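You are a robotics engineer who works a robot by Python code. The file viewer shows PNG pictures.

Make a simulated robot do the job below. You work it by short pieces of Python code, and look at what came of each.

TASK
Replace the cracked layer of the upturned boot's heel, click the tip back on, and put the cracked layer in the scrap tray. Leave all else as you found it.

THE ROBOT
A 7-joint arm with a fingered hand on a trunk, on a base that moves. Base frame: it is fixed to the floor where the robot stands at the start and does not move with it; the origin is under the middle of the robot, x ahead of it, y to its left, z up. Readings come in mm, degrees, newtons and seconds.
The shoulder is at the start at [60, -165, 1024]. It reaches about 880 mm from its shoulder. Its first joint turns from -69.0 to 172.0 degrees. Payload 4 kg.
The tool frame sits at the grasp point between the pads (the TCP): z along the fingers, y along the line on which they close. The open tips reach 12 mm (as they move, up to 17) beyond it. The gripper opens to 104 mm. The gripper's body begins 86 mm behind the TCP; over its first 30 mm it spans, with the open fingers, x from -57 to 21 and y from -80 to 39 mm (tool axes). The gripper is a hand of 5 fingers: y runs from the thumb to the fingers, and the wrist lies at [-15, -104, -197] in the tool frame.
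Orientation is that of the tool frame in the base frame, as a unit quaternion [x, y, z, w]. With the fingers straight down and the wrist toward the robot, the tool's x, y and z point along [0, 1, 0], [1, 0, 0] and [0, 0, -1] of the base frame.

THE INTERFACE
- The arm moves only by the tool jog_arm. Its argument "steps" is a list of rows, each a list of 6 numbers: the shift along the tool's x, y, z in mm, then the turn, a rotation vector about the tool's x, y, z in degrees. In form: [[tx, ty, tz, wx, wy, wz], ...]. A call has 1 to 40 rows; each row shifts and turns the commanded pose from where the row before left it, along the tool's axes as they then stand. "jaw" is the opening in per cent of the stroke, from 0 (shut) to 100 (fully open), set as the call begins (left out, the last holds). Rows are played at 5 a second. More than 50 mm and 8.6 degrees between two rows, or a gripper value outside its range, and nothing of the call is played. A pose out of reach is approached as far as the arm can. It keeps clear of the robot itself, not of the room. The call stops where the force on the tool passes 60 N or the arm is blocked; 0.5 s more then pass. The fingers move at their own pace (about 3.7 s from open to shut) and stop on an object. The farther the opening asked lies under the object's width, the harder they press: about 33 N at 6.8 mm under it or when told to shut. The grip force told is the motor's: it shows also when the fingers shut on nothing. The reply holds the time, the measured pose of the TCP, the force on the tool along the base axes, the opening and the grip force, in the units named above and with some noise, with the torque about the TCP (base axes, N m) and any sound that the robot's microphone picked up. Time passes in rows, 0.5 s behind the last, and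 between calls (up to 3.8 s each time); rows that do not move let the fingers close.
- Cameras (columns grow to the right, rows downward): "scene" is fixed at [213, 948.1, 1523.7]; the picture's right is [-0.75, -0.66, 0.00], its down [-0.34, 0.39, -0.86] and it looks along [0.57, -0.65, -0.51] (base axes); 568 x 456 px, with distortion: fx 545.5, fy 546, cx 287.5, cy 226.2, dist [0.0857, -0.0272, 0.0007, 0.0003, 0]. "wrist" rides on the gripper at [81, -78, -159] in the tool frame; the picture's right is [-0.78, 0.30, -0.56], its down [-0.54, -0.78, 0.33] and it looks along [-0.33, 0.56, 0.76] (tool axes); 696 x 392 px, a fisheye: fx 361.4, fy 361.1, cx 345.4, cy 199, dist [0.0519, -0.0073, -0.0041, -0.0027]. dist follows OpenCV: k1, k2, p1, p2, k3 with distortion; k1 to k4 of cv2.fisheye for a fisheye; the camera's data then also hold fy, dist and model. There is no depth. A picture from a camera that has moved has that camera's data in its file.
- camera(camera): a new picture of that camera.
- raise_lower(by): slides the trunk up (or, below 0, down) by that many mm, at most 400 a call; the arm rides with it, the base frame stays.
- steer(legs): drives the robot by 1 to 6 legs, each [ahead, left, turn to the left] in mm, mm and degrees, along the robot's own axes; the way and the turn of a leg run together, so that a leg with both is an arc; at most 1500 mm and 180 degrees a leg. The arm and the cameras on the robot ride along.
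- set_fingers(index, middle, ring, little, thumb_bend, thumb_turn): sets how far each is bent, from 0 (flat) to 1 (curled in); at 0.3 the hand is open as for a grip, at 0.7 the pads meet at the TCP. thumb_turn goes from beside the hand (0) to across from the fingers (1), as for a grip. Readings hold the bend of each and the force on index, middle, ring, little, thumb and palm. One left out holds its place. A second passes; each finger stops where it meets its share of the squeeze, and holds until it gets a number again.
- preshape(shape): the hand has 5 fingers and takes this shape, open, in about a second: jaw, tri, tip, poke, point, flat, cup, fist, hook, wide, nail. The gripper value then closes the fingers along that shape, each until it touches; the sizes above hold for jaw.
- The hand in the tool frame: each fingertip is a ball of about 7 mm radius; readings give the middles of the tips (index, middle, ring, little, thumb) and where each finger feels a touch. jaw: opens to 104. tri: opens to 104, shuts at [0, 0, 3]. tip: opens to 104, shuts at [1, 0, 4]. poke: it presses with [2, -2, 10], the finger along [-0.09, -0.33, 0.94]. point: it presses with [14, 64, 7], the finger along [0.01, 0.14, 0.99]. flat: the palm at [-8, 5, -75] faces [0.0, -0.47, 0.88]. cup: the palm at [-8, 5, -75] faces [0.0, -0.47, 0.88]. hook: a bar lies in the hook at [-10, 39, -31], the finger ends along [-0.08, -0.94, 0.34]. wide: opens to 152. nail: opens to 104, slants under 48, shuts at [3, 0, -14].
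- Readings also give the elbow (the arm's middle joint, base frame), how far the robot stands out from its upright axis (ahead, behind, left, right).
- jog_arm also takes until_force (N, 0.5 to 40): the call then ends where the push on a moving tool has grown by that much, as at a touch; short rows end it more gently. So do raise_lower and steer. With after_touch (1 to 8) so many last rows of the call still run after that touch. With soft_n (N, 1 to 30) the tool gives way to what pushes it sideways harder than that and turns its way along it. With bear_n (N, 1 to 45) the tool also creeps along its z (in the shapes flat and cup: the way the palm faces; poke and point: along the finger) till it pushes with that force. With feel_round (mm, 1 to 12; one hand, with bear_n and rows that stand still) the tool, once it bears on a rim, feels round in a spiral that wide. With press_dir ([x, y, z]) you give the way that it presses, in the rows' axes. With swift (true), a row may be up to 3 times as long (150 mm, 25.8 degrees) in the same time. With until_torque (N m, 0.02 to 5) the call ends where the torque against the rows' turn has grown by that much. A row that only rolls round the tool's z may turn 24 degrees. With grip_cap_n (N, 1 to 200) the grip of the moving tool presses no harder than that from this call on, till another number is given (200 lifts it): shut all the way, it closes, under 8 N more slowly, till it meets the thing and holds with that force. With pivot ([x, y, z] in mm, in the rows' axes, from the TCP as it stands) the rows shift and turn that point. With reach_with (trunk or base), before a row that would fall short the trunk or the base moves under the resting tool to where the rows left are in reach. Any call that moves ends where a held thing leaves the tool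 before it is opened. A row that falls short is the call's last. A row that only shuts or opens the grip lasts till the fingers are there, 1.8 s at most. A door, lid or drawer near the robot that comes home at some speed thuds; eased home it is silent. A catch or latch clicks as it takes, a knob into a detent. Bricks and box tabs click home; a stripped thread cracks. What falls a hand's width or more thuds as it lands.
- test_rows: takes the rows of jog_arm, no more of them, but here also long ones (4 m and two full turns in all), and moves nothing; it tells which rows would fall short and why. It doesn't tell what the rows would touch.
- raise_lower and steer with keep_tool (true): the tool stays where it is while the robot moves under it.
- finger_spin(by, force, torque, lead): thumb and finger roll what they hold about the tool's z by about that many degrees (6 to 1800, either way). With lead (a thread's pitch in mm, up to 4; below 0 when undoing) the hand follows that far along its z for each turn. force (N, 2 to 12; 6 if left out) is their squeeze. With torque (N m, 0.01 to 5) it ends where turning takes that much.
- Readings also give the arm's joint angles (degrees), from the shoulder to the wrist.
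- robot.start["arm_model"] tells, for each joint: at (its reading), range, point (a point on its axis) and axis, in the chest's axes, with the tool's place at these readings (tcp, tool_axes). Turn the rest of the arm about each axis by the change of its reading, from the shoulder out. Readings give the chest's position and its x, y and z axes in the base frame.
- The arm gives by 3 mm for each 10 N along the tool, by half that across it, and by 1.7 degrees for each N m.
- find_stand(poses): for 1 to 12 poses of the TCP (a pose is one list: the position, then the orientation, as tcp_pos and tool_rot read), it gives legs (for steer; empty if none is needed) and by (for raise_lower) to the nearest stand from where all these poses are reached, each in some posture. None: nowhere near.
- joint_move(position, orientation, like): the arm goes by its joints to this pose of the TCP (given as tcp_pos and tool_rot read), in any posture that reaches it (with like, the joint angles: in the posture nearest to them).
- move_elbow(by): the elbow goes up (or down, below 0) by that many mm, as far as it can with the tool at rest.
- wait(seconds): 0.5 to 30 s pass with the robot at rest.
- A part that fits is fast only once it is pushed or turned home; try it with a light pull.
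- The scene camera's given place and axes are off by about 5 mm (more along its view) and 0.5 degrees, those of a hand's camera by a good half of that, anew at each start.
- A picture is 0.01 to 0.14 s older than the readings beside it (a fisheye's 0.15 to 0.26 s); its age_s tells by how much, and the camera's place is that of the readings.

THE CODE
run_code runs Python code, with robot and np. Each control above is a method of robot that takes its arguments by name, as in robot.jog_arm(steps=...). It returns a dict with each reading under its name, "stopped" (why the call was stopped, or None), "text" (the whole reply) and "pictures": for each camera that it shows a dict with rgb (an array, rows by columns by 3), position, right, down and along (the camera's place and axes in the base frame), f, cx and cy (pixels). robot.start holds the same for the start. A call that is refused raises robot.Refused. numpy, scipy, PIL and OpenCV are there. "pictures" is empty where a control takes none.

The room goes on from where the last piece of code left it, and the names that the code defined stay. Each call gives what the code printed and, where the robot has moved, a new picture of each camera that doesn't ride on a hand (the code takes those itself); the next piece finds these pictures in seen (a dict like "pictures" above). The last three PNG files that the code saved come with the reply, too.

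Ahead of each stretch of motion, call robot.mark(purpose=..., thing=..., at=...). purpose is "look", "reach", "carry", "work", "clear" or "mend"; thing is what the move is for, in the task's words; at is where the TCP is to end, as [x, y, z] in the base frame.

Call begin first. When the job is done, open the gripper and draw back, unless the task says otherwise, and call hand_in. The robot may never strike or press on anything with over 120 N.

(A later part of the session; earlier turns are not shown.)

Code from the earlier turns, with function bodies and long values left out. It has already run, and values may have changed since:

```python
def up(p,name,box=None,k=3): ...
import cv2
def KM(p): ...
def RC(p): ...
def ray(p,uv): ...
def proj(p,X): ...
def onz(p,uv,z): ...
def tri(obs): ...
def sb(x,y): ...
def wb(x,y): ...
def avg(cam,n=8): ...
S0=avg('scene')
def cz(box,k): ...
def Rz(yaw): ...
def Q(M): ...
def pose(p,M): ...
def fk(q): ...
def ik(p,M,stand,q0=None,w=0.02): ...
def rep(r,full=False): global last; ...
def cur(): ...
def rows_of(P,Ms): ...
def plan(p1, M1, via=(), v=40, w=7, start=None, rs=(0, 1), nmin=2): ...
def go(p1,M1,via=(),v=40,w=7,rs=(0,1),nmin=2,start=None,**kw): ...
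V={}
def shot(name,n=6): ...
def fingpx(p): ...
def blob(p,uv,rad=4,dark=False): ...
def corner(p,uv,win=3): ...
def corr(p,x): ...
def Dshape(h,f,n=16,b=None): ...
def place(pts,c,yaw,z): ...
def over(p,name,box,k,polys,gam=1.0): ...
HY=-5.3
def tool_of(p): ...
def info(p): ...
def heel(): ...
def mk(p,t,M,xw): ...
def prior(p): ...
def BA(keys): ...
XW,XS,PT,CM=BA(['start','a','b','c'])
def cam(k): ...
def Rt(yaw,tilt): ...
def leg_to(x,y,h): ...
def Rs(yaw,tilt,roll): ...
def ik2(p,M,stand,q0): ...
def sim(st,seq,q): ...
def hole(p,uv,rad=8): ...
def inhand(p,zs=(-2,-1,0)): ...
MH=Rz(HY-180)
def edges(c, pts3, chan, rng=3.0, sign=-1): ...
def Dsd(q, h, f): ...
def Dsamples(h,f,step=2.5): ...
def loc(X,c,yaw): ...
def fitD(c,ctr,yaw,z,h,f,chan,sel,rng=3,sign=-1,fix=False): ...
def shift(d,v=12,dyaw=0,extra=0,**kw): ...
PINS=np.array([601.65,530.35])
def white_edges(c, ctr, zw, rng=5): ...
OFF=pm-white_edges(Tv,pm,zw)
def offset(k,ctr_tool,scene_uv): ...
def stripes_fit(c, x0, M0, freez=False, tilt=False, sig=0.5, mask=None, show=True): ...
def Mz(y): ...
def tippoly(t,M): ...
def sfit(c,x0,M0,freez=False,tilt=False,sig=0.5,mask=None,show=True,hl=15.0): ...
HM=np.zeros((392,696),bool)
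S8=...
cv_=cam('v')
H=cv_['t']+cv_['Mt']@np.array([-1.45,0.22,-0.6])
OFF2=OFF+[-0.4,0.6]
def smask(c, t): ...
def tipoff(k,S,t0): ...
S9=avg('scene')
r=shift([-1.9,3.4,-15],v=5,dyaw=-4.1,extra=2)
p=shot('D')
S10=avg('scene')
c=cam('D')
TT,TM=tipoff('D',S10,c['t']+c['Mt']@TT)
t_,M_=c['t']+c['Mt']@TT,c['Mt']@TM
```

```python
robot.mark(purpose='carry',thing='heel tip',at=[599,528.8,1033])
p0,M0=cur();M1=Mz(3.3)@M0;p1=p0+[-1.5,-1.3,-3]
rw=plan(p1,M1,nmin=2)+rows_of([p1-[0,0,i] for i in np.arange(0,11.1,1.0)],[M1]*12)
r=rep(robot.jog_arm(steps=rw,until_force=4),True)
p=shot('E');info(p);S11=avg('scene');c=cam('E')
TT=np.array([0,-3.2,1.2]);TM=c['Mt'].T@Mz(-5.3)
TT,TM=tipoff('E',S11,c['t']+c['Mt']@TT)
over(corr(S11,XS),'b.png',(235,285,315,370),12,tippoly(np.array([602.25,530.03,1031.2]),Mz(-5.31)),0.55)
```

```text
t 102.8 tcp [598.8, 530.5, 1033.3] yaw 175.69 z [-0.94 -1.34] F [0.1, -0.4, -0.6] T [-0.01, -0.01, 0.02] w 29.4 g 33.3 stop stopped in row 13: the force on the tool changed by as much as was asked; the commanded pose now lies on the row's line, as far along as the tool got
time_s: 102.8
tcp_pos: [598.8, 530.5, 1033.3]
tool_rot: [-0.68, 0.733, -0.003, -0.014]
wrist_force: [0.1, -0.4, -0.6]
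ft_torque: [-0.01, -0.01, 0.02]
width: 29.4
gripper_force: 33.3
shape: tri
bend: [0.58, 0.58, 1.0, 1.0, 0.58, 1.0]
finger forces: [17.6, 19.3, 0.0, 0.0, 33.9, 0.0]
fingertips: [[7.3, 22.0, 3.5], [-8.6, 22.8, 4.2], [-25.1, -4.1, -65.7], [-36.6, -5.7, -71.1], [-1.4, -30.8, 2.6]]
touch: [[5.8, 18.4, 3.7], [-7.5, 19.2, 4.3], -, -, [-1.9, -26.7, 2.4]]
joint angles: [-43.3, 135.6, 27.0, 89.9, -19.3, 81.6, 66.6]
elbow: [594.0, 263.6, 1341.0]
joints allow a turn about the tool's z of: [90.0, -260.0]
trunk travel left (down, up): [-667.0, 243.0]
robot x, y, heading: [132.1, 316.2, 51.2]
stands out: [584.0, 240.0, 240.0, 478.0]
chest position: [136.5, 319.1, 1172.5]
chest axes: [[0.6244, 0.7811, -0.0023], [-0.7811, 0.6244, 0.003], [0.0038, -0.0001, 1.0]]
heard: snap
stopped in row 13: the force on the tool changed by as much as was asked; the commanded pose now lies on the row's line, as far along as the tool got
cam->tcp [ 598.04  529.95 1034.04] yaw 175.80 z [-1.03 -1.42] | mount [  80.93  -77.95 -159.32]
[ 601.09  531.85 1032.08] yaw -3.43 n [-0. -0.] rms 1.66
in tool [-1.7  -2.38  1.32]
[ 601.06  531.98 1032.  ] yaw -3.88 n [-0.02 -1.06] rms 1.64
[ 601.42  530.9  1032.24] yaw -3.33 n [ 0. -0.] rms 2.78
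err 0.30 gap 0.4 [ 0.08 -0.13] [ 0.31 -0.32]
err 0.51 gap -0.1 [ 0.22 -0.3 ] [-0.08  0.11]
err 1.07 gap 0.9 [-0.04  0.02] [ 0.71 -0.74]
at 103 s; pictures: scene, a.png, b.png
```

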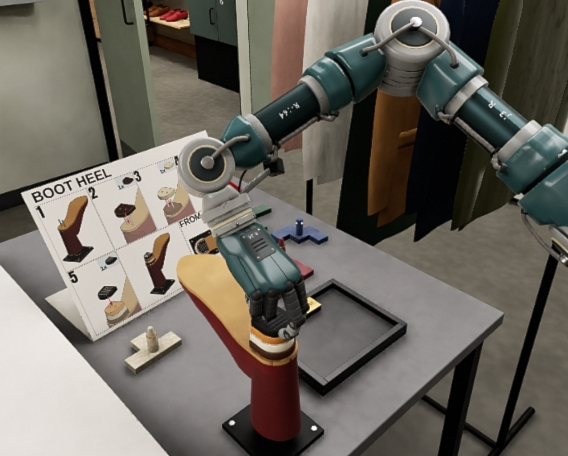

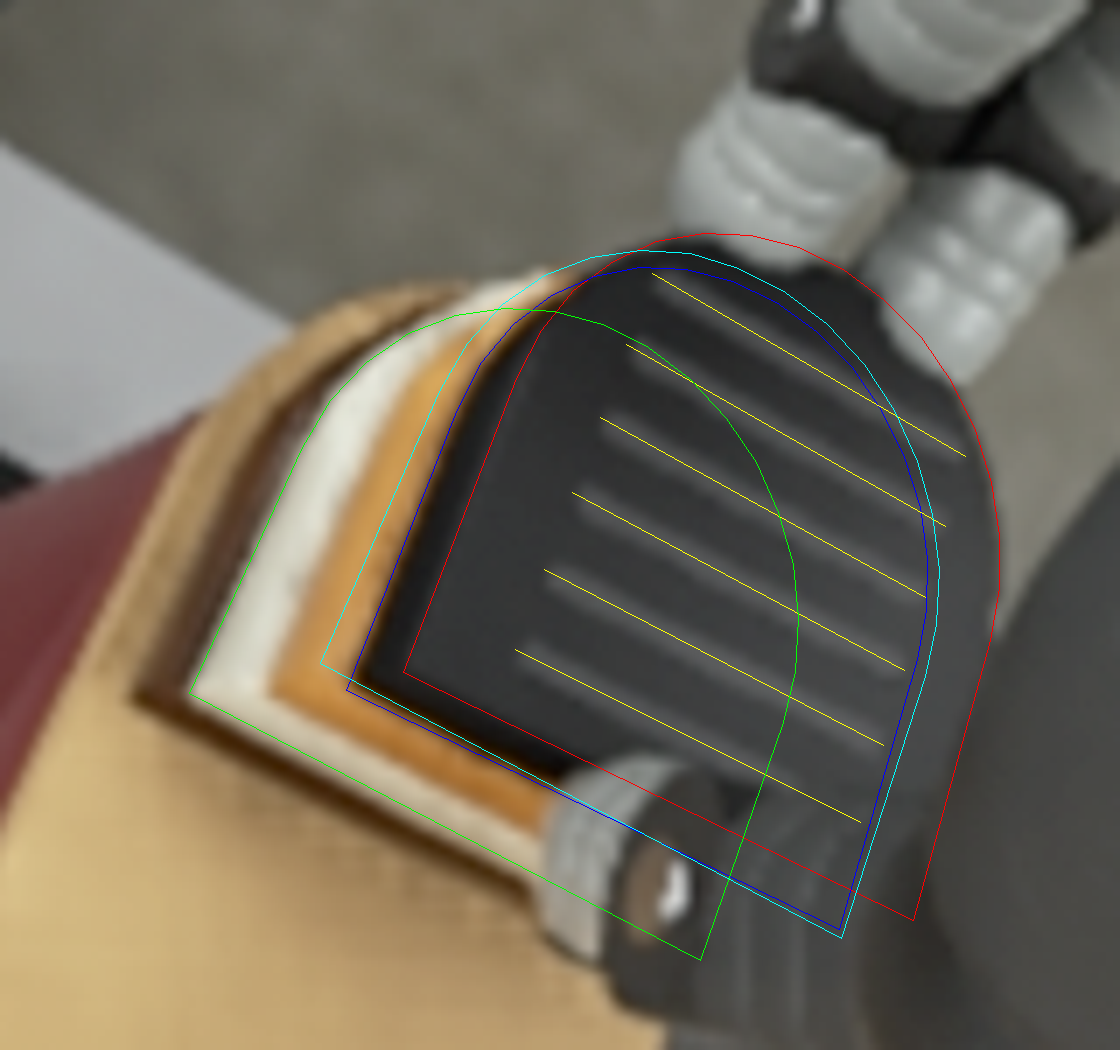

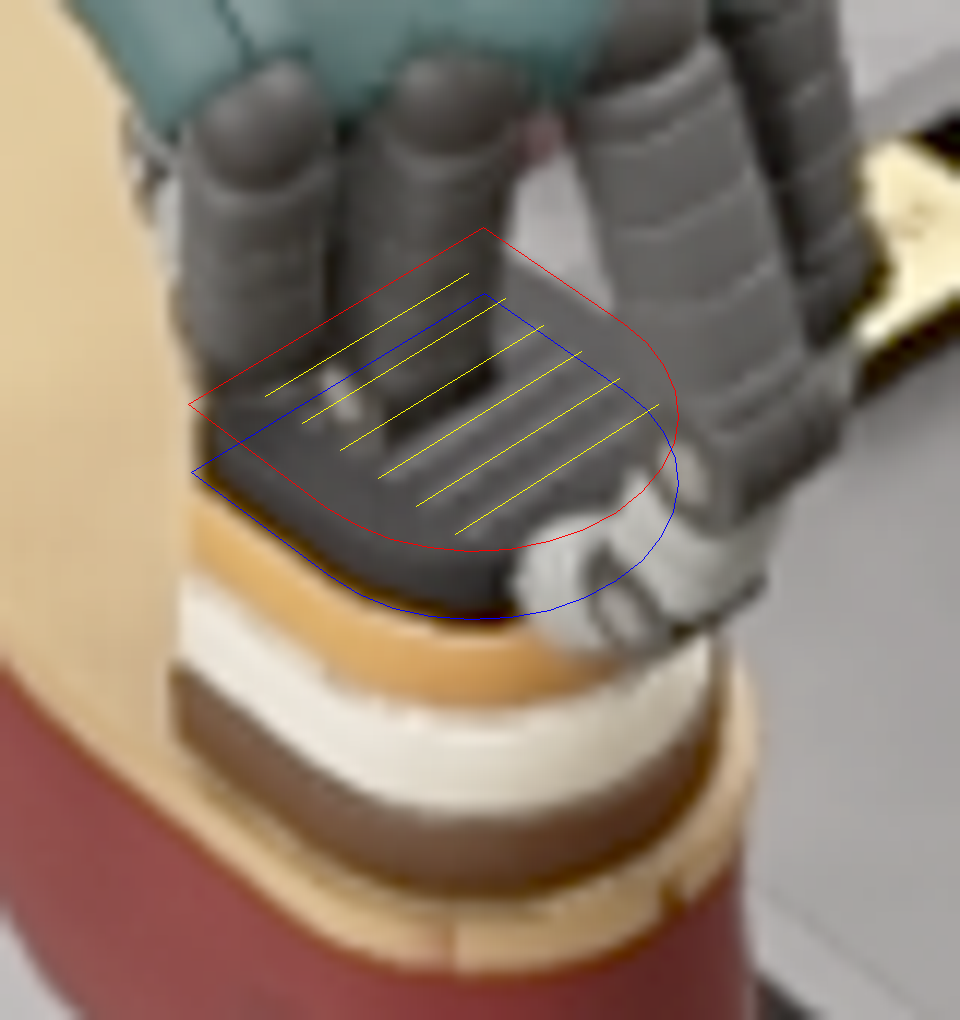

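```python
robot.mark(purpose='work',thing='heel tip',at=[598.8,530,1032])
p0,M0=cur();M1=Mz(-1.2)@M0
rw=rows_of([p0-[0,0,i] for i in (0,1.25,2.5,3.75,5)],[M0,M1,M1,M1,M1])+[[0]*6]*3
r=rep(robot.jog_arm(steps=rw,until_force=22));print(r['finger forces'])
S12=avg('scene');p=shot('F')
```

```text
t 104.4 tcp [599.7, 530.0, 1033.5] yaw 174.89 z [-0.61 -0.87] F [-0.1, -2.4, 7.7] T [0.03, 0.05, 0.14] w 29.4 g 32.6 stop None
    mean force [0.01, -1.61, 7.25]
    touch [[6.0, 18.7, 3.8], [-8.3, 19.3, 4.3], None, None, [-1.4, -27.3, 3.0]]
    joints allow a turn about the tool's z of [90.0, -270.0]
[18.2, 18.9, 0.1, 0.0, 34.5, 0.0]
at 104 s; pictures: scene
```

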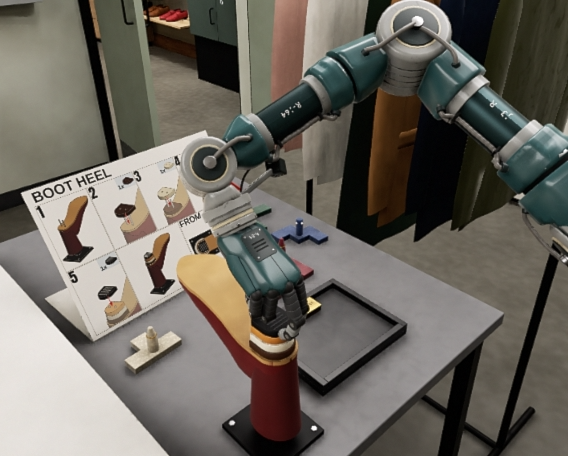

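```python
p0,M0=cur()
rw=rows_of([p0+[0,0,i] for i in (0,2.5,5,6,7)],[M0]*5)+[[0]*6]*4
r=rep(robot.jog_arm(steps=rw),True)
S13=avg('scene');p=shot('G')
over(corr(S13,XS),'b.png',(235,285,315,370),12,tippoly(np.array([602.25,530.03,1031.2]),Mz(-5.31)),0.55)
```

```text
t 106.1 tcp [600.2, 530.1, 1033.7] yaw 175.21 z [-0.86 -1.1 ] F [-2.3, 0.0, -6.3] T [0.02, 0.08, 0.15] w 29.5 g 33.3 stop None
time_s: 106.1
tcp_pos: [600.2, 530.1, 1033.7]
tool_rot: [-0.677, 0.736, -0.002, -0.012]
wrist_force: [-2.3, 0.0, -6.3]
mean force: [-1.77, -0.39, -5.79]
ft_torque: [0.02, 0.08, 0.15]
width: 29.5
gripper_force: 33.3
shape: tri
bend: [0.58, 0.58, 1.0, 1.0, 0.55, 1.0]
finger forces: [18.3, 18.5, 0.1, 0.0, 32.4, 0.1]
fingertips: [[7.3, 22.0, 3.5], [-8.5, 23.1, 4.1], [-25.1, -4.1, -65.7], [-36.6, -5.7, -71.1], [-1.3, -30.5, 4.3]]
touch: [[7.1, 19.4, 4.1], [-8.0, 19.7, 3.9], -, -, [-0.8, -27.0, 3.7]]
joint angles: [-42.8, 135.4, 26.8, 90.3, -19.2, 81.1, 66.9]
elbow: [593.0, 261.0, 1341.6]
joints allow a turn about the tool's z of: [90.0, -270.0]
trunk travel left (down, up): [-667.0, 243.0]
robot x, y, heading: [132.1, 316.2, 51.2]
stands out: [583.0, 240.0, 240.0, 479.0]
chest position: [136.8, 319.3, 1172.8]
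chest axes: [[0.6244, 0.7811, -0.0028], [-0.7811, 0.6244, 0.0031], [0.0042, 0.0002, 1.0]]
at 106 s; pictures: scene, b.png
```

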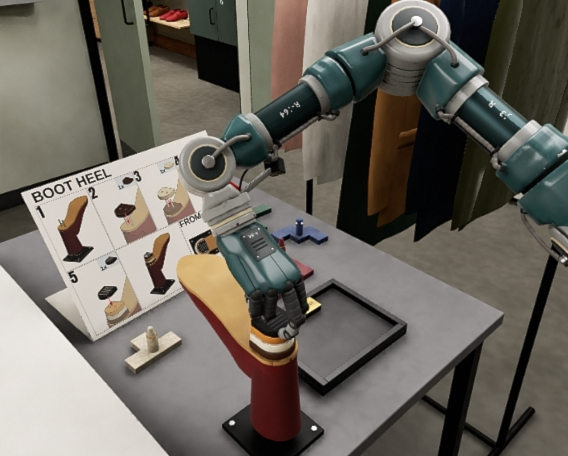

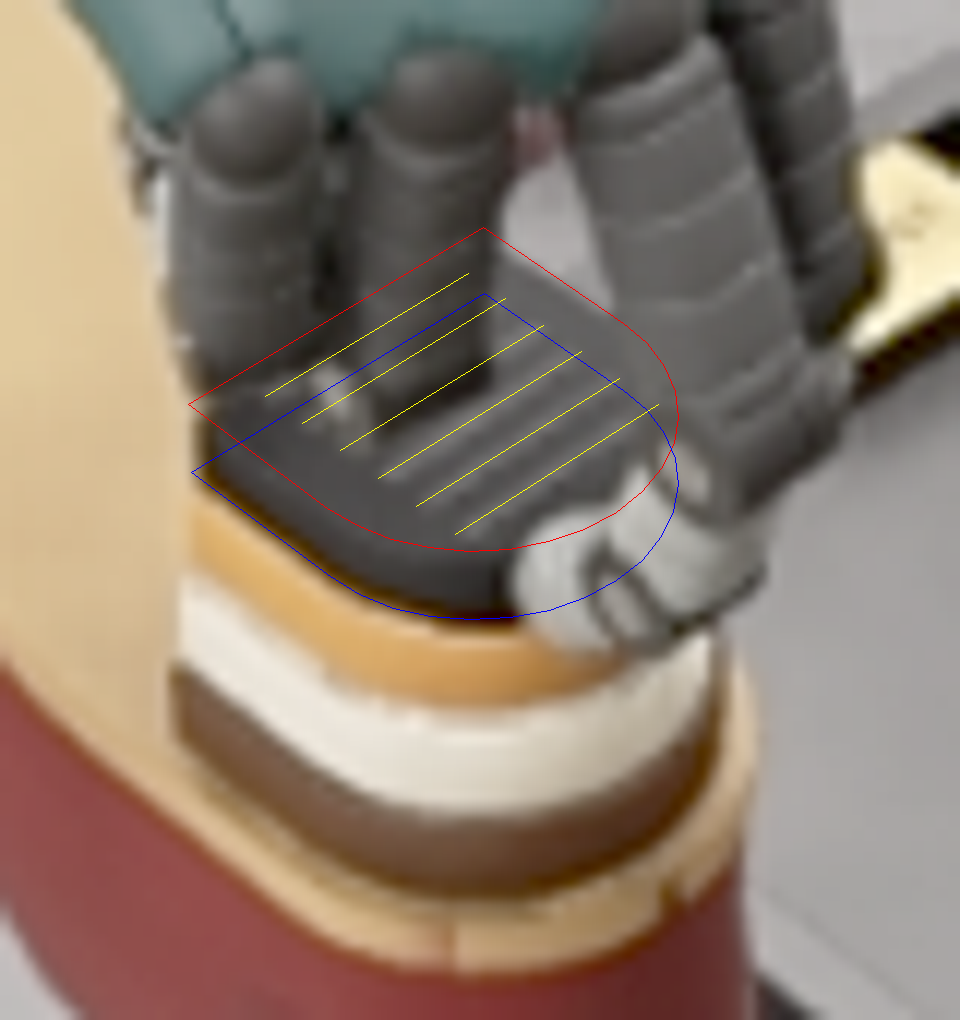

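```python
robot.mark(purpose='clear',thing='heel tip',at=[590,495,1170])
p0,M0=cur()
rw=[[0,0,3,0,0,0]]+[[0]*6]*4+plan([590,495,1170],MH,via=[[600,530,1110]],v=25)
print(robot.test_rows(steps=rw)['text'])
r=rep(robot.jog_arm(steps=rw,jaw=100),True)
S14=avg('scene');p=shot('H')
sfit(corr(S14,XS),[602.25,530.03,1031.2],Mz(HY),sig=0.9)
up(np.hstack([S0['rgb'][295:375,235:315],S14['rgb'][295:375,235:315]]),'a.png',None,8)
up(p,'b.png',None,2)
up(np.hstack([S0['rgb'][120:456,10:430],S14['rgb'][120:456,10:430]]),'c.png',None,2)
```

```text
every row is in reach
fingertips at the last pose, as now bent (base frame): [[566.0, 489.0, 1165.0], [567.0, 506.0, 1165.0], [595.0, 520.0, 1235.0], [599.0, 531.0, 1240.0], [620.0, 493.0, 1166.0]]
t 109.1 tcp [588.4, 496.0, 1169.3] yaw 174.41 z [-0.17 -0.15] F [-0.2, 0.4, -0.1] T [0.0, -0.02, 0.01] w 101.6 g 0.0 stop None
time_s: 109.1
tcp_pos: [588.4, 496.0, 1169.3]
tool_rot: [-0.672, 0.741, 0.0, -0.002]
wrist_force: [-0.2, 0.4, -0.1]
ft_torque: [0.0, -0.02, 0.01]
width: 101.6
gripper_force: 0.0
shape: tri
bend: [0.31, 0.3, 0.95, 0.97, 0.3, 0.97]
finger forces: [0.0, 0.0, 0.0, 0.0, 0.1, 0.0]
fingertips: [[9.9, 57.9, 3.6], [-9.1, 58.7, 4.6], [-25.6, -8.0, -55.8], [-37.1, -7.5, -62.0], [-0.2, -59.8, 1.5]]
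joint angles: [-25.9, 133.6, 27.2, 89.3, -15.9, 95.3, 75.1]
elbow: [561.5, 207.6, 1381.7]
joints allow a turn about the tool's z of: [100.0, -60.0]
trunk travel left (down, up): [-667.0, 243.0]
robot x, y, heading: [132.1, 316.2, 51.2]
stands out: [547.0, 240.0, 240.0, 487.0]
chest position: [136.0, 318.2, 1172.2]
chest axes: [[0.6244, 0.7811, -0.0019], [-0.7811, 0.6244, 0.0032], [0.0037, -0.0005, 1.0]]
[ 602.26  530.03 1031.2 ] yaw -3.25 n [0. 0.] rms 3.15
at 109 s; pictures: scene, a.png, b.png, c.png
```

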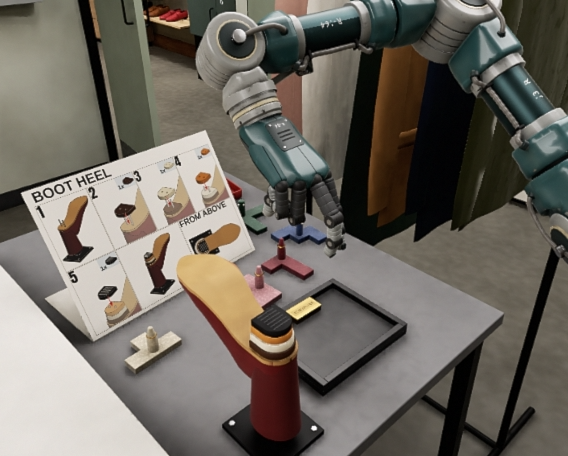

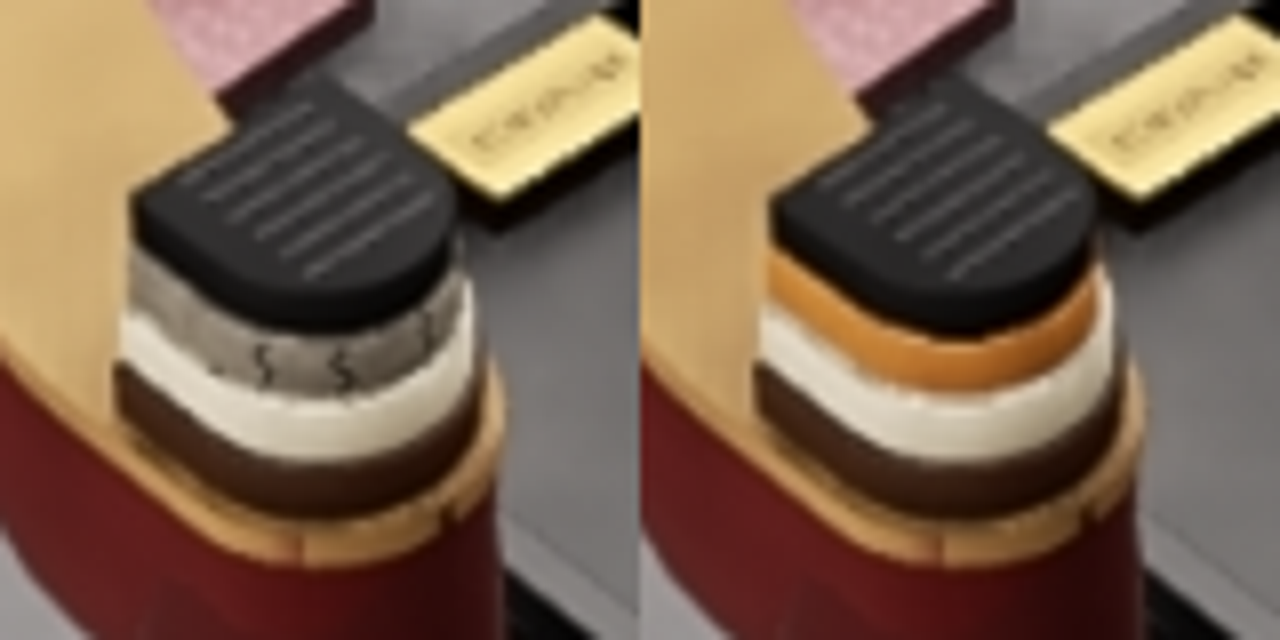

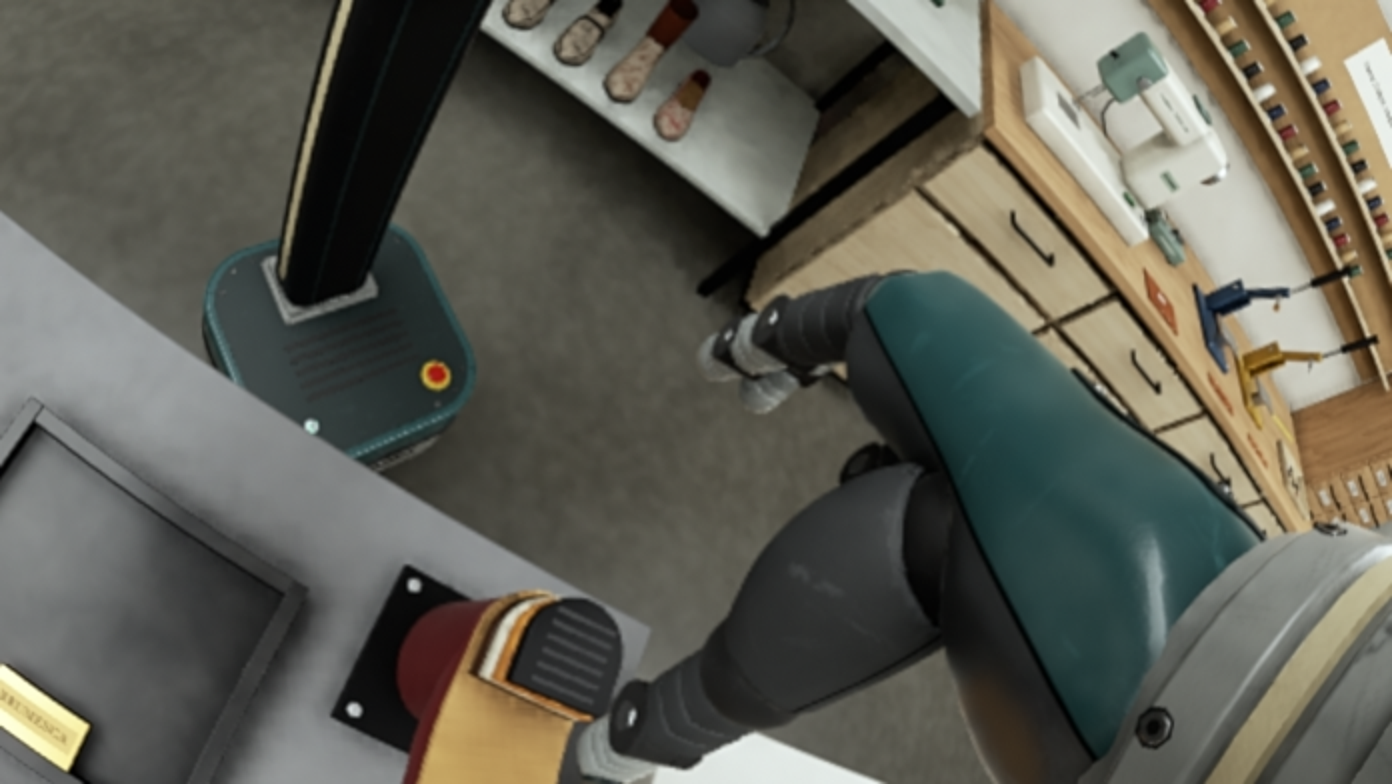

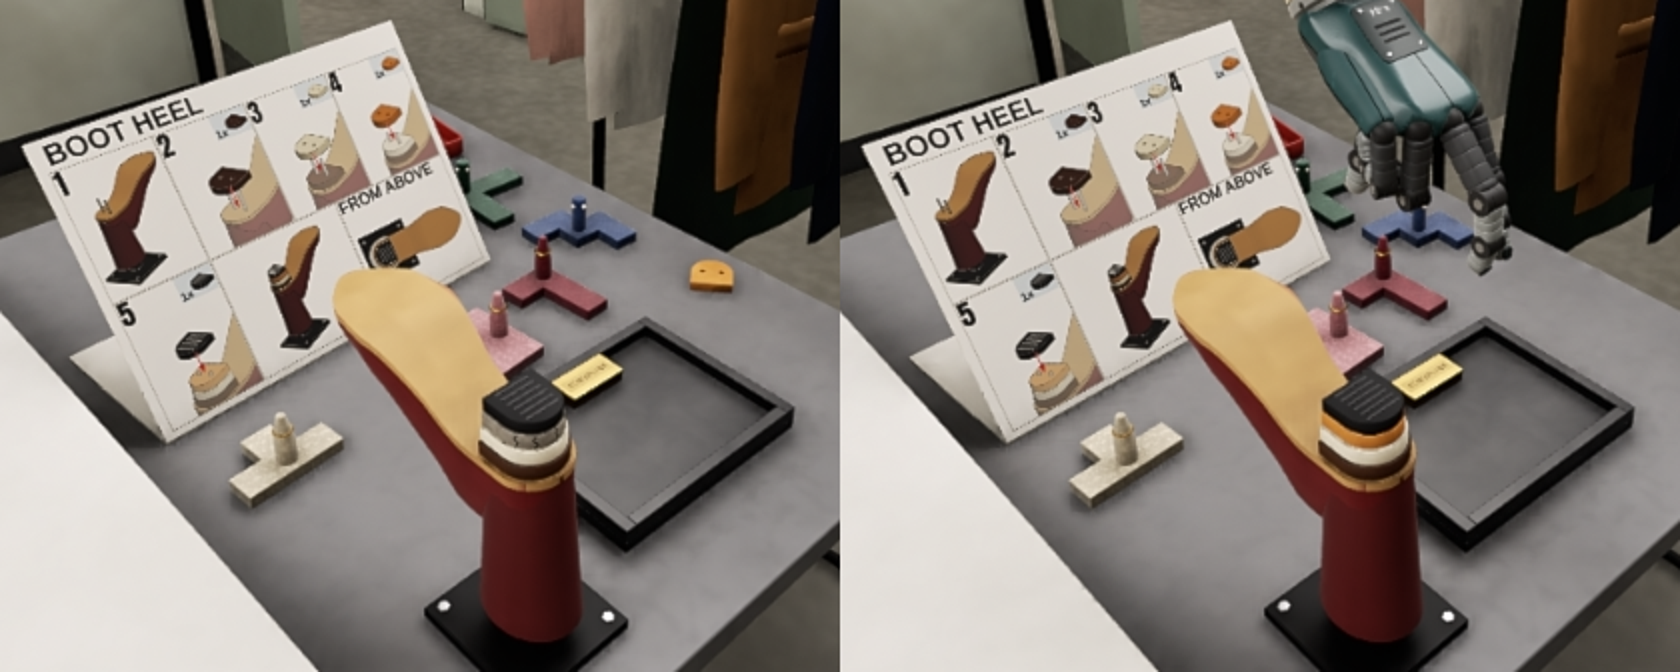

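Request:
hand_in()

```text
Handed in.
```

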